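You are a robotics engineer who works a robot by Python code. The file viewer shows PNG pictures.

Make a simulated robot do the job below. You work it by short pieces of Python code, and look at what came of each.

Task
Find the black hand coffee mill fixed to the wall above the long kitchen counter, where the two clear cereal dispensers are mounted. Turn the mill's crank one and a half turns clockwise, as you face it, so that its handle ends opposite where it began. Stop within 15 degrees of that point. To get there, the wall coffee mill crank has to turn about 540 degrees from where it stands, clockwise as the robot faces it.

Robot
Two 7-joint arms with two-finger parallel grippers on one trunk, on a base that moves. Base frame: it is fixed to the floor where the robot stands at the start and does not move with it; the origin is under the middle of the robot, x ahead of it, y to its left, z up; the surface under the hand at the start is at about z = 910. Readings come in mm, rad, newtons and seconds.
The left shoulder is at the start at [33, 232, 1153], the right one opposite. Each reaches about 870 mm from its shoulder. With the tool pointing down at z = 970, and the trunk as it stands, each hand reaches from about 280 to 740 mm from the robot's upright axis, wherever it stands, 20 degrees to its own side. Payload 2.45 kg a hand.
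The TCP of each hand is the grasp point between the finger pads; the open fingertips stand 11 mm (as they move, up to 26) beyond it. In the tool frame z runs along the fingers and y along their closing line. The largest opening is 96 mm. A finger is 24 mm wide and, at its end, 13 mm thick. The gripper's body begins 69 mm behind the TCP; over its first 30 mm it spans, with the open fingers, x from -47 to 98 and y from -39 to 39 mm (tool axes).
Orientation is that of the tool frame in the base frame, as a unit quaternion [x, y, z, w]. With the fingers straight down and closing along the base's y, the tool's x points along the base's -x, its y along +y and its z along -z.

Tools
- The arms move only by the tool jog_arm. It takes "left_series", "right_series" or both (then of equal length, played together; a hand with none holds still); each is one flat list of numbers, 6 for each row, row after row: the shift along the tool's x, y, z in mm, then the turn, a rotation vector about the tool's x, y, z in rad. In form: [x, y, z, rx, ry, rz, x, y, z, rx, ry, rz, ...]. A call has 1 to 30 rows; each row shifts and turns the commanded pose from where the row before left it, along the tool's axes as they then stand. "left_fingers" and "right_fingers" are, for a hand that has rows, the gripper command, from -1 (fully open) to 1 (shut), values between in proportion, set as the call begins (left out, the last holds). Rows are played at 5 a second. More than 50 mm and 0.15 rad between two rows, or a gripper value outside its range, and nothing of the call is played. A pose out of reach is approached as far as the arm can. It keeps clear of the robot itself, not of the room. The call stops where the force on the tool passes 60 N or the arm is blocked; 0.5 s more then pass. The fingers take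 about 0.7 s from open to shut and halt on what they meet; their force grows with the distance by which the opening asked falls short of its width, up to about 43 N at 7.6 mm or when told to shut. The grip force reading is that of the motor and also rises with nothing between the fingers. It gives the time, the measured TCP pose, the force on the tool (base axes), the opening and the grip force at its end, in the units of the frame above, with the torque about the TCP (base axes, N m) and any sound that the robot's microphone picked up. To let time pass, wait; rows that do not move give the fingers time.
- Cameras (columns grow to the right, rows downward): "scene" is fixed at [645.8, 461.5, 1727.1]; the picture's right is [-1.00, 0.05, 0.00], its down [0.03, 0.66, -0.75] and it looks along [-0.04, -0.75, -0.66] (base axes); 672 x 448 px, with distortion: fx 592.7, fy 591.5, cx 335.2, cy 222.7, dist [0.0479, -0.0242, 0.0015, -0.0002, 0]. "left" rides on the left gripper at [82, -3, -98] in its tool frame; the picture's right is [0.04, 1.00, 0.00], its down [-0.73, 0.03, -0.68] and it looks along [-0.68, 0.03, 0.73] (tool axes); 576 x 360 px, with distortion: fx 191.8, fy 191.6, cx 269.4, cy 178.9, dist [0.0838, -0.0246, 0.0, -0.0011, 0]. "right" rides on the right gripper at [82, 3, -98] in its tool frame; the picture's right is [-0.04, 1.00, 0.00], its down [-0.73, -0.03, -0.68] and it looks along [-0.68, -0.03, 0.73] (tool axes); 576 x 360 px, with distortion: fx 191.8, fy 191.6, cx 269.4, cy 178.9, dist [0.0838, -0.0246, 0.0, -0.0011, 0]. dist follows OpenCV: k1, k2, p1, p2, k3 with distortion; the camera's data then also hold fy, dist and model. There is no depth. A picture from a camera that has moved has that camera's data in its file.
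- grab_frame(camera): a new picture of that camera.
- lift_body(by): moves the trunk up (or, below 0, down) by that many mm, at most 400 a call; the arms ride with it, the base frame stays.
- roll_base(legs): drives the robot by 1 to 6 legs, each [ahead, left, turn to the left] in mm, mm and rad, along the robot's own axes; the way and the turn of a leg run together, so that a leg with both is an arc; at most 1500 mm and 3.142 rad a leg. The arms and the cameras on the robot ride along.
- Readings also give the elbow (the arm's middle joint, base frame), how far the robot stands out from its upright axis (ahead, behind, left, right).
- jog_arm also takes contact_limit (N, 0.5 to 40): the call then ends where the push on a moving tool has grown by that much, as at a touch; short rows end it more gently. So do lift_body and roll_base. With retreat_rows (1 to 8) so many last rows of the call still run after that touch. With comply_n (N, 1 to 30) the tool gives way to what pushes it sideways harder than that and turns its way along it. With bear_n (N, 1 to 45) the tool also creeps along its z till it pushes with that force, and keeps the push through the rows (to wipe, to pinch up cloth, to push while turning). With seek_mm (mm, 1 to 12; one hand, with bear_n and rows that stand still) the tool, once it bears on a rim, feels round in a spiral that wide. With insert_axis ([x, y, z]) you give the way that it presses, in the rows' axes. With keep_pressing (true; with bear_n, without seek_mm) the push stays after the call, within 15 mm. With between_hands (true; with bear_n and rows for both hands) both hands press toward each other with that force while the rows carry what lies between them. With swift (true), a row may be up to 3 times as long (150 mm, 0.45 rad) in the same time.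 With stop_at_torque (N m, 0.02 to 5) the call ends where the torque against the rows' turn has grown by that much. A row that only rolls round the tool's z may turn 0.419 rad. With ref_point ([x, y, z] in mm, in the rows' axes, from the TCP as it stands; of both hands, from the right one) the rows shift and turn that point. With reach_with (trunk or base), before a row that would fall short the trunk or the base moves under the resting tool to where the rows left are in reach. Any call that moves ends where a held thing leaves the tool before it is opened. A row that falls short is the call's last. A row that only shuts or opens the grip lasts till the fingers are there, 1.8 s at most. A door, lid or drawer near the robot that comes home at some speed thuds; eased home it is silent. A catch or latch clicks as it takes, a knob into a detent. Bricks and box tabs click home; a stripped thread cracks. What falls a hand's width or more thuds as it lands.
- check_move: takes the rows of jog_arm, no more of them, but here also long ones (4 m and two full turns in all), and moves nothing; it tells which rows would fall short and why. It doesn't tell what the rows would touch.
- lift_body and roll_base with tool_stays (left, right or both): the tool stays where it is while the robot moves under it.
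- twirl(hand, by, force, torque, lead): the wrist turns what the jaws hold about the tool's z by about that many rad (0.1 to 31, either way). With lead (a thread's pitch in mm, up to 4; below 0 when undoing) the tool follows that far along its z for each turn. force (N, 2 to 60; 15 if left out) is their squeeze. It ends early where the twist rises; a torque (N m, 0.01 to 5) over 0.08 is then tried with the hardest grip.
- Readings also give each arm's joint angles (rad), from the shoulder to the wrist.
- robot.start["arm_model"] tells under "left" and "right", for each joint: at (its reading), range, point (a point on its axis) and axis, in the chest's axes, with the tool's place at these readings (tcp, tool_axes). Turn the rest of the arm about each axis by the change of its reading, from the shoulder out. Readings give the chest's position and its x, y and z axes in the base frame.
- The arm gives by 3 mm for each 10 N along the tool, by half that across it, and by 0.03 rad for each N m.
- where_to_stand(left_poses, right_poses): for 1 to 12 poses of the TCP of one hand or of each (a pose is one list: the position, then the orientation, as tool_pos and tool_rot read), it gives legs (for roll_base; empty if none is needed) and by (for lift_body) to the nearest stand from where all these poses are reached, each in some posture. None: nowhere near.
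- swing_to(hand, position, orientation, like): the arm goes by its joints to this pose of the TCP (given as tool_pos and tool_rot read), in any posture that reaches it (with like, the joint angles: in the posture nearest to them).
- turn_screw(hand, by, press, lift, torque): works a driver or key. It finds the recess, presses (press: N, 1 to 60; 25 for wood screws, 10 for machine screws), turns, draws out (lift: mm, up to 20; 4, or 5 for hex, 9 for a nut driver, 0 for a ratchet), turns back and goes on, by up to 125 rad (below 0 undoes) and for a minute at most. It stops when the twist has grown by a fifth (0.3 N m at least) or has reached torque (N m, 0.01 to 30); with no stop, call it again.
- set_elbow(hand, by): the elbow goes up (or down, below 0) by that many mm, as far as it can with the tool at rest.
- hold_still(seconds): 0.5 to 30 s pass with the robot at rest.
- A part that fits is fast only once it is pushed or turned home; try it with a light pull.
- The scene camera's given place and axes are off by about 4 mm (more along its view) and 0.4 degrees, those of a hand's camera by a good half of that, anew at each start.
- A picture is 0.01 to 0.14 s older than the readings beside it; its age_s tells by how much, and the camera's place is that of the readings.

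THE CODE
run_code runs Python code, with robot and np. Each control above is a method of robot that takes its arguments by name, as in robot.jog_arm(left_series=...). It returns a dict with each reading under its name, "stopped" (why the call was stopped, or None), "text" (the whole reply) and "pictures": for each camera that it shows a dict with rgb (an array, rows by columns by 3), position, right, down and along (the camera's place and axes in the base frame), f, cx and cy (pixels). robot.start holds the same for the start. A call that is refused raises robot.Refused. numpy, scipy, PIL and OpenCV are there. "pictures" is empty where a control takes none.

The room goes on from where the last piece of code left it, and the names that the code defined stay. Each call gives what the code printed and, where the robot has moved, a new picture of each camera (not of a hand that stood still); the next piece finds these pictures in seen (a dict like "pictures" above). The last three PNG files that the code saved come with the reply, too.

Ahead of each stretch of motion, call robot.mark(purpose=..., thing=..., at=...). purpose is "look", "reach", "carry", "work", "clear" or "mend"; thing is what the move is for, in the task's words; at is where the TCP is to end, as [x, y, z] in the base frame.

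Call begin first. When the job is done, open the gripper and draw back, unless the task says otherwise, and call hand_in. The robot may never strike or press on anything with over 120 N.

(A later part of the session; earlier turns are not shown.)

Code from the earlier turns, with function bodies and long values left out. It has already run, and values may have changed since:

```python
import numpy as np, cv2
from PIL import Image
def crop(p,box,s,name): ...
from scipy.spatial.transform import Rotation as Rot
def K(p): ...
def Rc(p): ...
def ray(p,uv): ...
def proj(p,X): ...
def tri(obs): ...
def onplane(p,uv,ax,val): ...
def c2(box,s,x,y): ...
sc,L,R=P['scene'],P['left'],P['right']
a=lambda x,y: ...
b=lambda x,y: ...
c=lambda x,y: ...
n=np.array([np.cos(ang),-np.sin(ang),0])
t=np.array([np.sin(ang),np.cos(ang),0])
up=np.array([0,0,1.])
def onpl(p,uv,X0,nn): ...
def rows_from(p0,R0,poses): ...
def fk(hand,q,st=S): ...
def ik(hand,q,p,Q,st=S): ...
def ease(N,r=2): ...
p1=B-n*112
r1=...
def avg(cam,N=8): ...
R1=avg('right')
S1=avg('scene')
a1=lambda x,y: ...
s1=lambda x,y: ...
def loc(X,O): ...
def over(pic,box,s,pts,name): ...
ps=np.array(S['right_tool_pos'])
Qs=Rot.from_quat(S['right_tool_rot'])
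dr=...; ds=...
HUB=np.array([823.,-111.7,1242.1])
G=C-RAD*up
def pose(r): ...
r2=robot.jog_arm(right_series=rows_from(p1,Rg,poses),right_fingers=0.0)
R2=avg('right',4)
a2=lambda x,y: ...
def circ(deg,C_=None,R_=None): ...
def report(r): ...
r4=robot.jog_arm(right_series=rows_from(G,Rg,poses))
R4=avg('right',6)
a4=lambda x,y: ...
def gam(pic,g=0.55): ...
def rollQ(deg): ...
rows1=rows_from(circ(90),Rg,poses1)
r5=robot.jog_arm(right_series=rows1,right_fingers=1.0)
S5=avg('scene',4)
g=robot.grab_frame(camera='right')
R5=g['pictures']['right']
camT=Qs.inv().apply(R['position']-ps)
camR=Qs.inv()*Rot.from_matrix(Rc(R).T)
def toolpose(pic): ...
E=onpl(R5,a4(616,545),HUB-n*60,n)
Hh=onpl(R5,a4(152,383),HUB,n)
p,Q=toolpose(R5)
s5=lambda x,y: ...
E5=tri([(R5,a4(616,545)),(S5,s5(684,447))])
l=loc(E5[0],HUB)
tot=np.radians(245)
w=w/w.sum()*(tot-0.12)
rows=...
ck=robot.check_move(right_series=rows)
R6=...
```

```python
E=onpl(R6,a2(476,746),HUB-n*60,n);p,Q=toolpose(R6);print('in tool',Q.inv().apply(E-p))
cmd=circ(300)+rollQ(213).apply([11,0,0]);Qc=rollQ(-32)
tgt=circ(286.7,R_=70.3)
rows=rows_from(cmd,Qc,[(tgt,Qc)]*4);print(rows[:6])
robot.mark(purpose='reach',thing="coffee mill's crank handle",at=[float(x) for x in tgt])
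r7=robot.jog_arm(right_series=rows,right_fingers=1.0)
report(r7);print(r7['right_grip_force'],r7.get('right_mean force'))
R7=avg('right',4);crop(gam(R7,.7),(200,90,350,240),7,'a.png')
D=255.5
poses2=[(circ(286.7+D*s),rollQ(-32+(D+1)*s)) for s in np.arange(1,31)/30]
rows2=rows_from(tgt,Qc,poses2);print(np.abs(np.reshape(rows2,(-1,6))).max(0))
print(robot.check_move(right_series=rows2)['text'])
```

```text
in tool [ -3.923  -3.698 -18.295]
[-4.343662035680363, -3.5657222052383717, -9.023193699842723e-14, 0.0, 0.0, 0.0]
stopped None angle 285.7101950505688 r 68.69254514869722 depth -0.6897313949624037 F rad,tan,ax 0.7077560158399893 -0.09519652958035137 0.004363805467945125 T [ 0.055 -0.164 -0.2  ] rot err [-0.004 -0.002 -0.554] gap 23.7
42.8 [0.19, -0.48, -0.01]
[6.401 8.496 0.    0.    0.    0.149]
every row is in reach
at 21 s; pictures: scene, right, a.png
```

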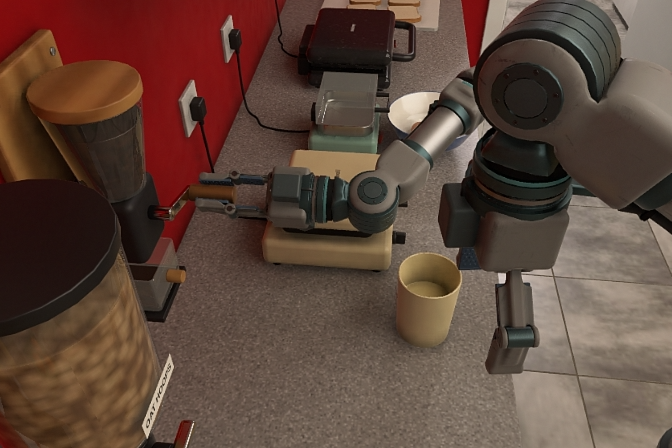

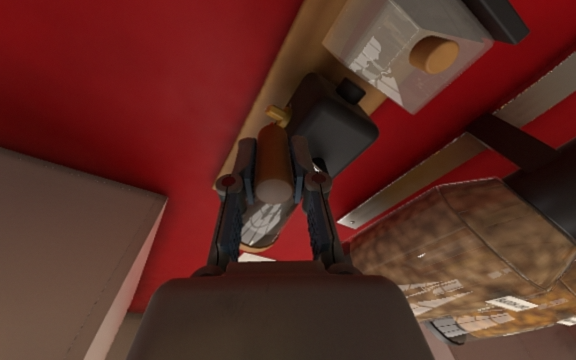

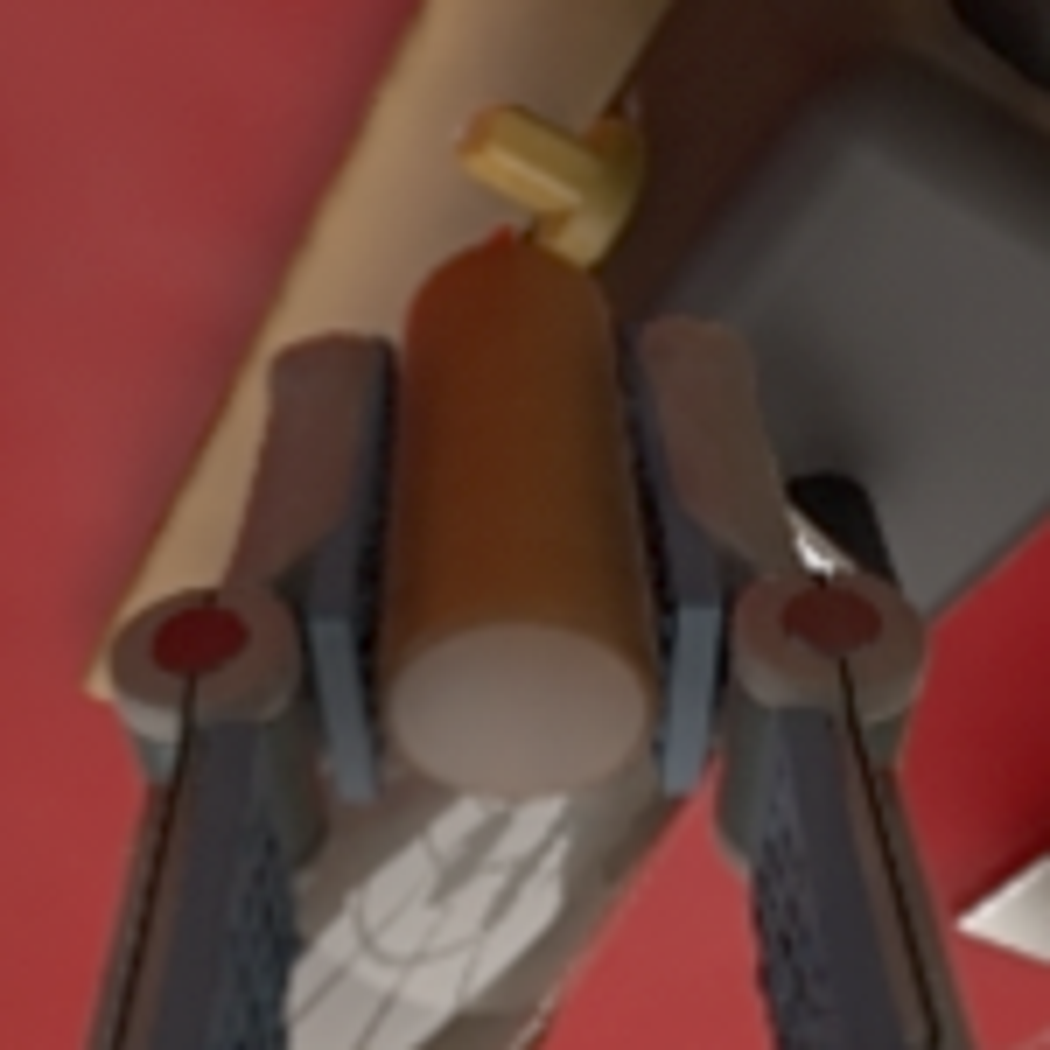

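```python
robot.mark(purpose='work',thing="coffee mill's crank",at=[float(x) for x in poses2[-1][0]])
r8=robot.jog_arm(right_series=rows2)
print(r8['text']);report(r8)
R8=avg('right',4);S8=avg('scene',4)
crop(gam(R8,.7),(200,90,350,240),7,'a.png');crop(S8,(120,120,290,270),6,'b.png')
```

```text
t: 27.0
left_tool_pos: [508.0, 147.2, 1350.6]
left_tool_rot: [-0.001, 1.0, 0.001, -0.002]
left_contact_force: [0.8, -0.3, -0.1]
left_ft_torque: [0.0, 0.03, 0.01]
left_finger_gap: 95.8
left_grip_force: 0.0
left_joint angles: [2.522, 0.243, -1.993, 0.86, -0.805, 2.007, -2.536]
left_elbow: [256.2, 287.2, 1409.5]
right_tool_pos: [783.3, -103.9, 1308.3]
right_tool_rot: [0.641, -0.317, 0.665, -0.217]
right_contact_force: [-3.0, 1.0, -21.3]
right_ft_torque: [-0.02, 0.34, 0.11]
right_finger_gap: 23.4
right_grip_force: 43.0
right_joint angles: [1.984, 0.288, -1.665, 1.182, -2.735, 1.051, 2.18]
right_elbow: [348.5, -298.9, 1268.9]
right joints allow a turn about the tool's z of: [0.873, -5.76]
trunk travel left (down, up): [-320.0, 246.0]
robot x, y, heading: [-1.5, 0.4, -0.002]
stands out: [812.0, 276.0, 367.0, 373.0]
chest position: [22.2, 0.9, 1152.2]
chest axes: [[0.9977, 0.0002, -0.0681], [-0.0002, 1.0, 0.0004], [0.0681, -0.0004, 0.9977]]
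stopped None angle 178.39251344687247 r 66.22606272883066 depth -0.4163162031994019 F rad,tan,ax -21.276287733994373 -1.1437718273376185 -3.1147016337474995 T [-0.07   0.333  0.11 ] rot err [-0.028  0.006 -2.367] gap 23.4
at 27 s; pictures: scene, right, a.png, b.png
```

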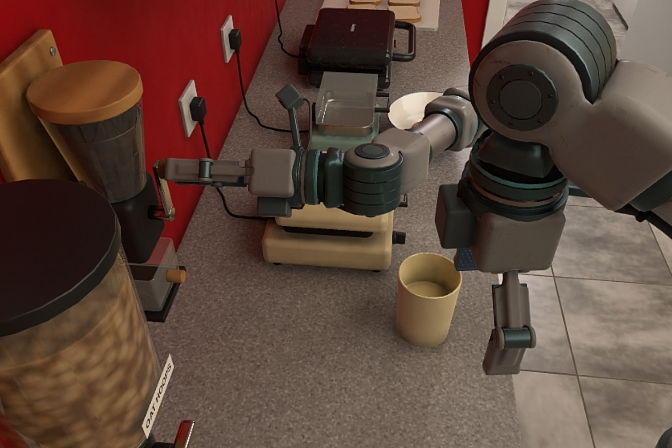

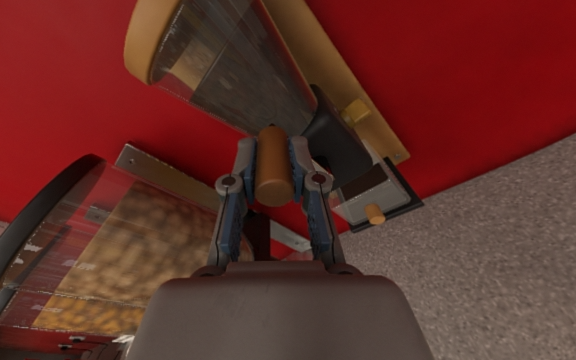

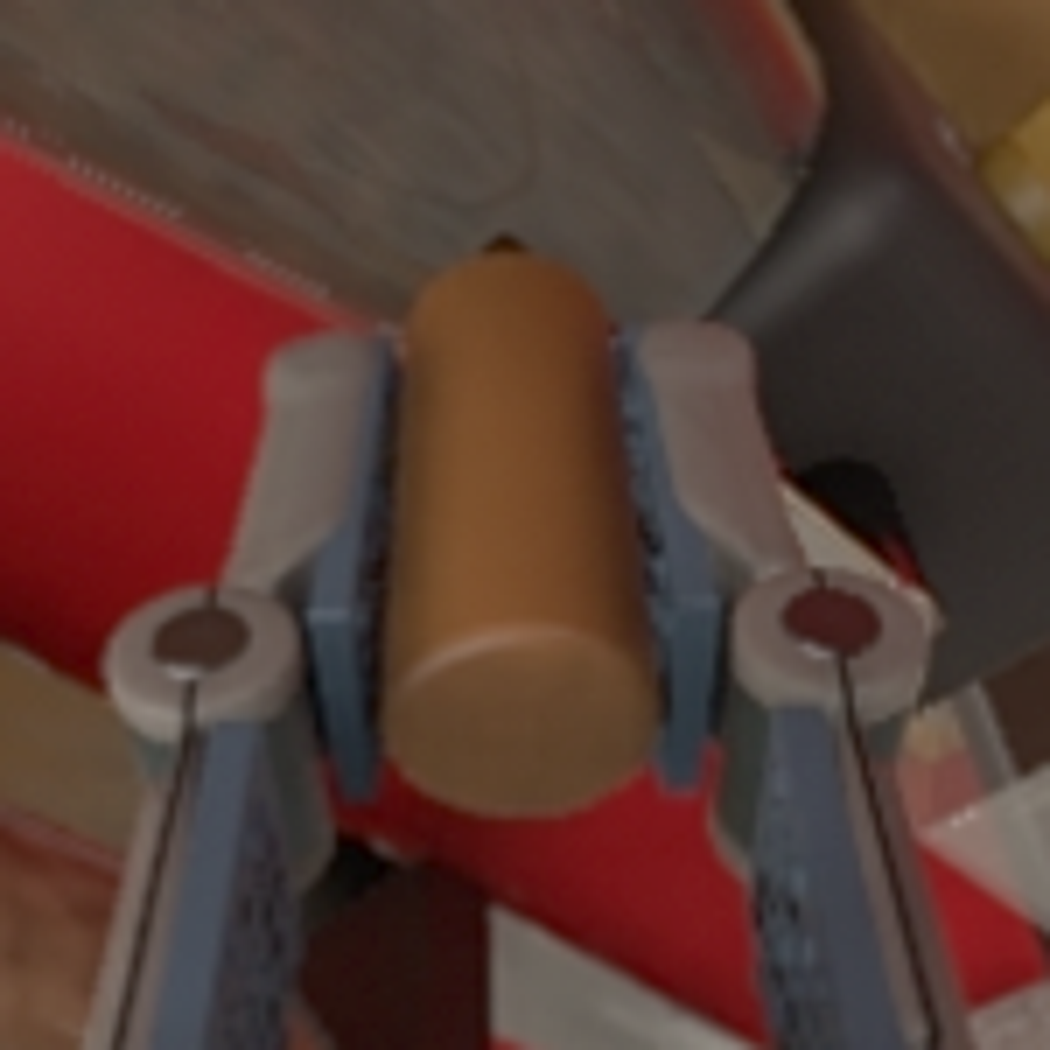

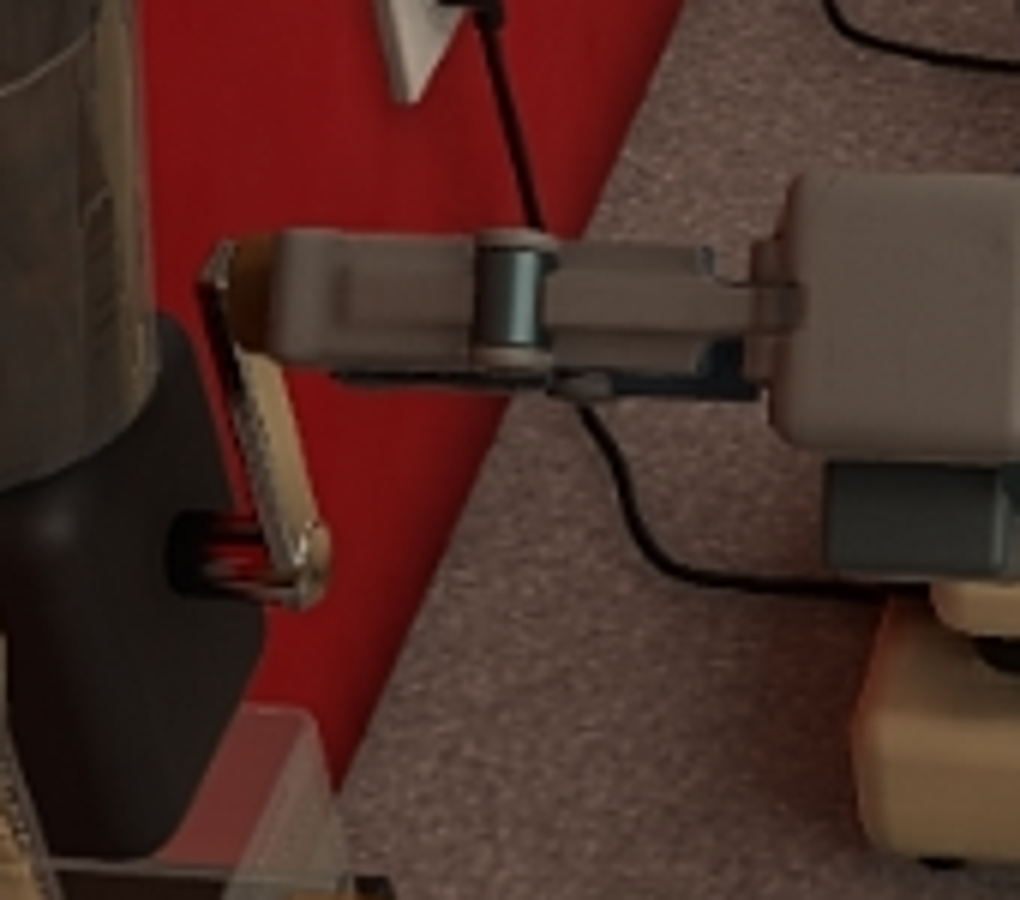

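```python
pc,Qc=poses2[-1]
pa=pc-3*up+1.5*t
poses3=[(pa,Qc)]*3+[(pa-n*120*s,Qc) for s in ease(7)]
rows3=rows_from(pc,Qc,poses3)
ck=robot.check_move(right_series=rows3);print(ck['text'])
if 'every row' in ck['text']:
    robot.mark(purpose='clear',thing="coffee mill's crank handle",at=[float(x) for x in poses3[-1][0]])
    r9=robot.jog_arm(right_series=rows3,right_fingers=-1.0)
    print(r9['text'])
    R9=avg('right',4);S9=avg('scene',4)
    crop(gam(R9,.7),(220,30,360,150),7,'a.png');crop(S9,(120,120,290,270),6,'b.png')
```

```text
every row is in reach
t: 29.9
left_tool_pos: [506.3, 149.1, 1351.7]
left_tool_rot: [-0.001, 1.0, 0.0, -0.001]
left_contact_force: [0.1, -0.3, 0.4]
left_ft_torque: [0.0, 0.04, -0.04]
left_finger_gap: 95.8
left_grip_force: 0.0
left_joint angles: [2.517, 0.239, -1.995, 0.852, -0.806, 2.009, -2.541]
left_elbow: [255.4, 289.5, 1406.5]
right_tool_pos: [662.5, -87.2, 1311.7]
right_tool_rot: [0.633, -0.316, 0.672, -0.221]
right_contact_force: [-0.6, -0.6, 0.2]
right_ft_torque: [0.0, -0.02, 0.01]
right_finger_gap: 95.5
right_grip_force: 0.2
right_joint angles: [2.058, 0.436, -1.646, 1.698, -2.74, 1.403, 2.293]
right_elbow: [326.2, -350.8, 1285.1]
right joints allow a turn about the tool's z of: [0.873, -5.934]
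trunk travel left (down, up): [-320.0, 246.0]
robot x, y, heading: [-1.4, 0.4, -0.002]
stands out: [680.0, 276.0, 367.0, 414.0]
chest position: [17.8, -0.4, 1153.4]
chest axes: [[0.9979, 0.0, -0.0643], [0.0, 1.0, -0.0001], [0.0643, 0.0001, 0.9979]]
at 30 s; pictures: scene, right, a.png, b.png
```

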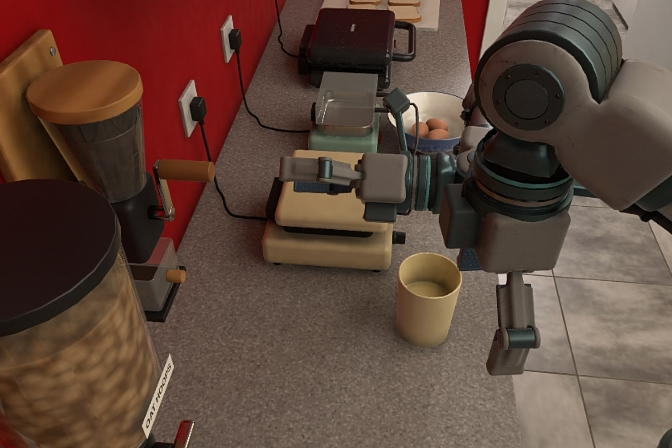

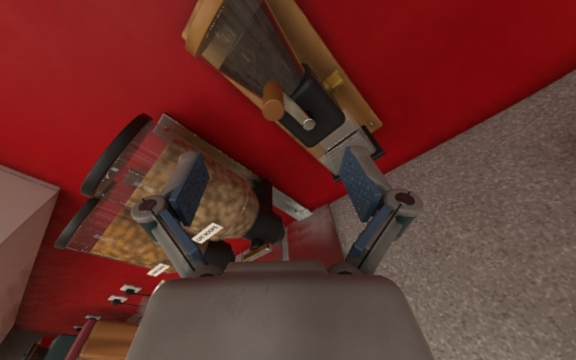

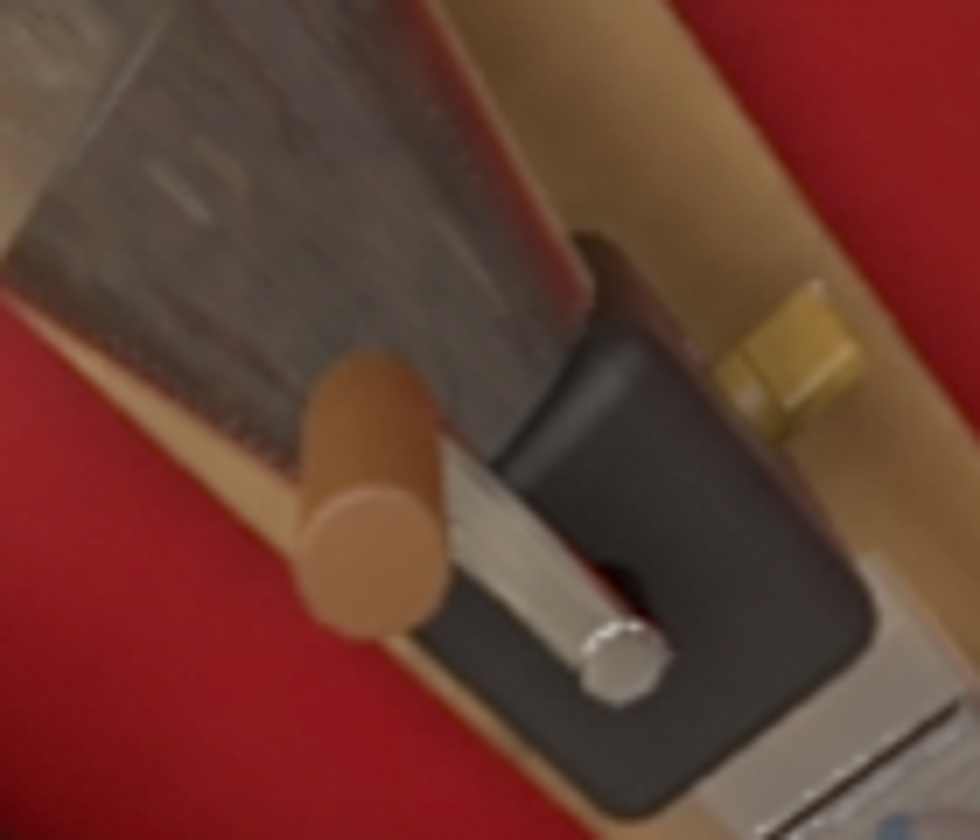

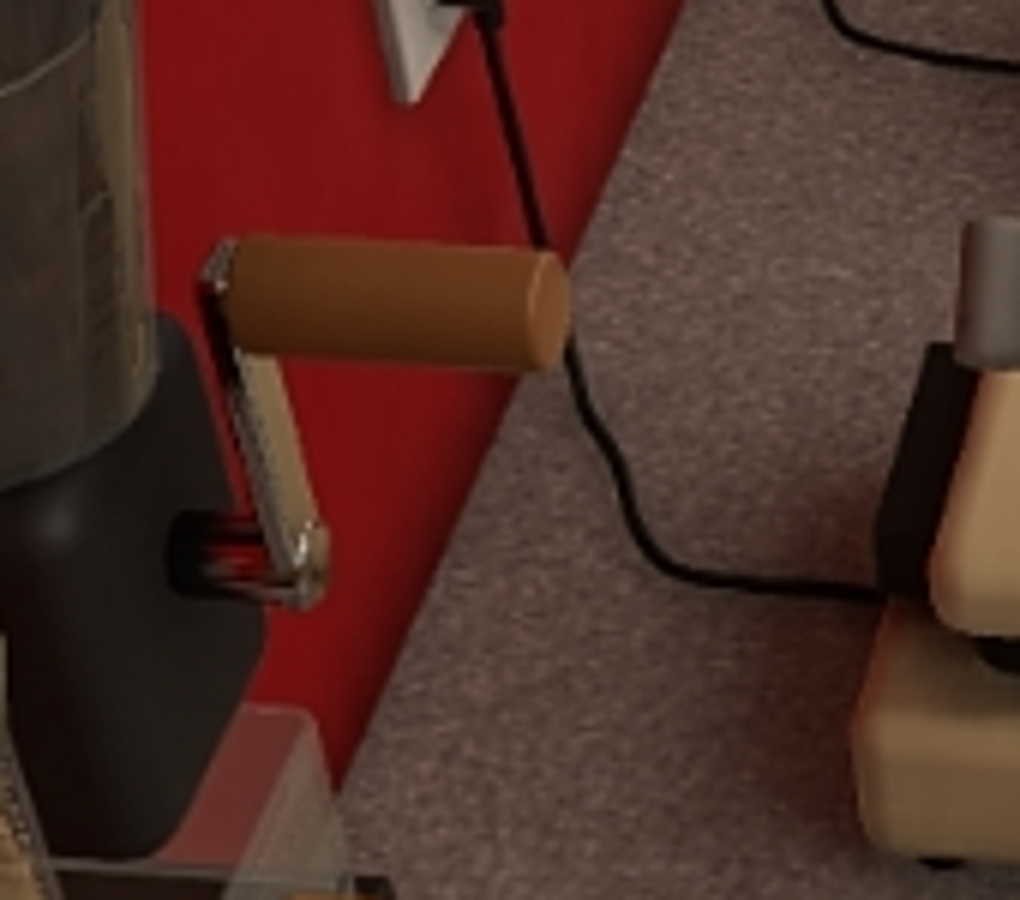

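```python
a9=lambda x,y:np.array(c2((220,30),7,x,y))+dr
E=onpl(R9,a9(373,563),HUB-n*60,n);Hh=onpl(R9,a9(624,664),HUB,n);l=loc(E,Hh)
print('hand cam',l,np.hypot(l[1],l[2]),360+np.degrees(np.arctan2(l[1],-l[2]))%360)
E=onpl(S9,s5(548,311),HUB-n*60,n)
best=min(np.arange(150,210,.5),key=lambda d:np.linalg.norm(proj(S9,circ(d,HUB-n*60))[0]-s5(548,311)))
print('scene',360+best,proj(S9,circ(best,HUB-n*60))[0]-s5(548,311))
df=np.abs(S9['rgb'].astype(int)-S1['rgb'].astype(int)).max(2);Image.fromarray(np.clip(df*4,0,255).astype(np.uint8)).save('a.png')
```

```text
hand cam [-60.      1.974  70.003] 70.0308321053089 538.3849142510502
scene 539.0 [0.541 0.084]
at 30 s; pictures: a.png
```

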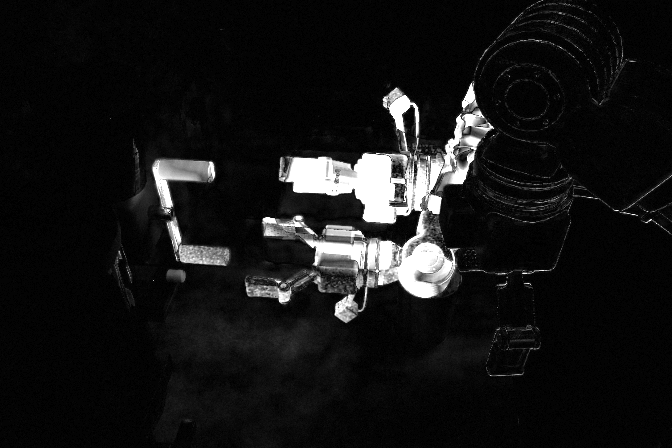

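Request:
hand_in()

```text
Handed in.
```

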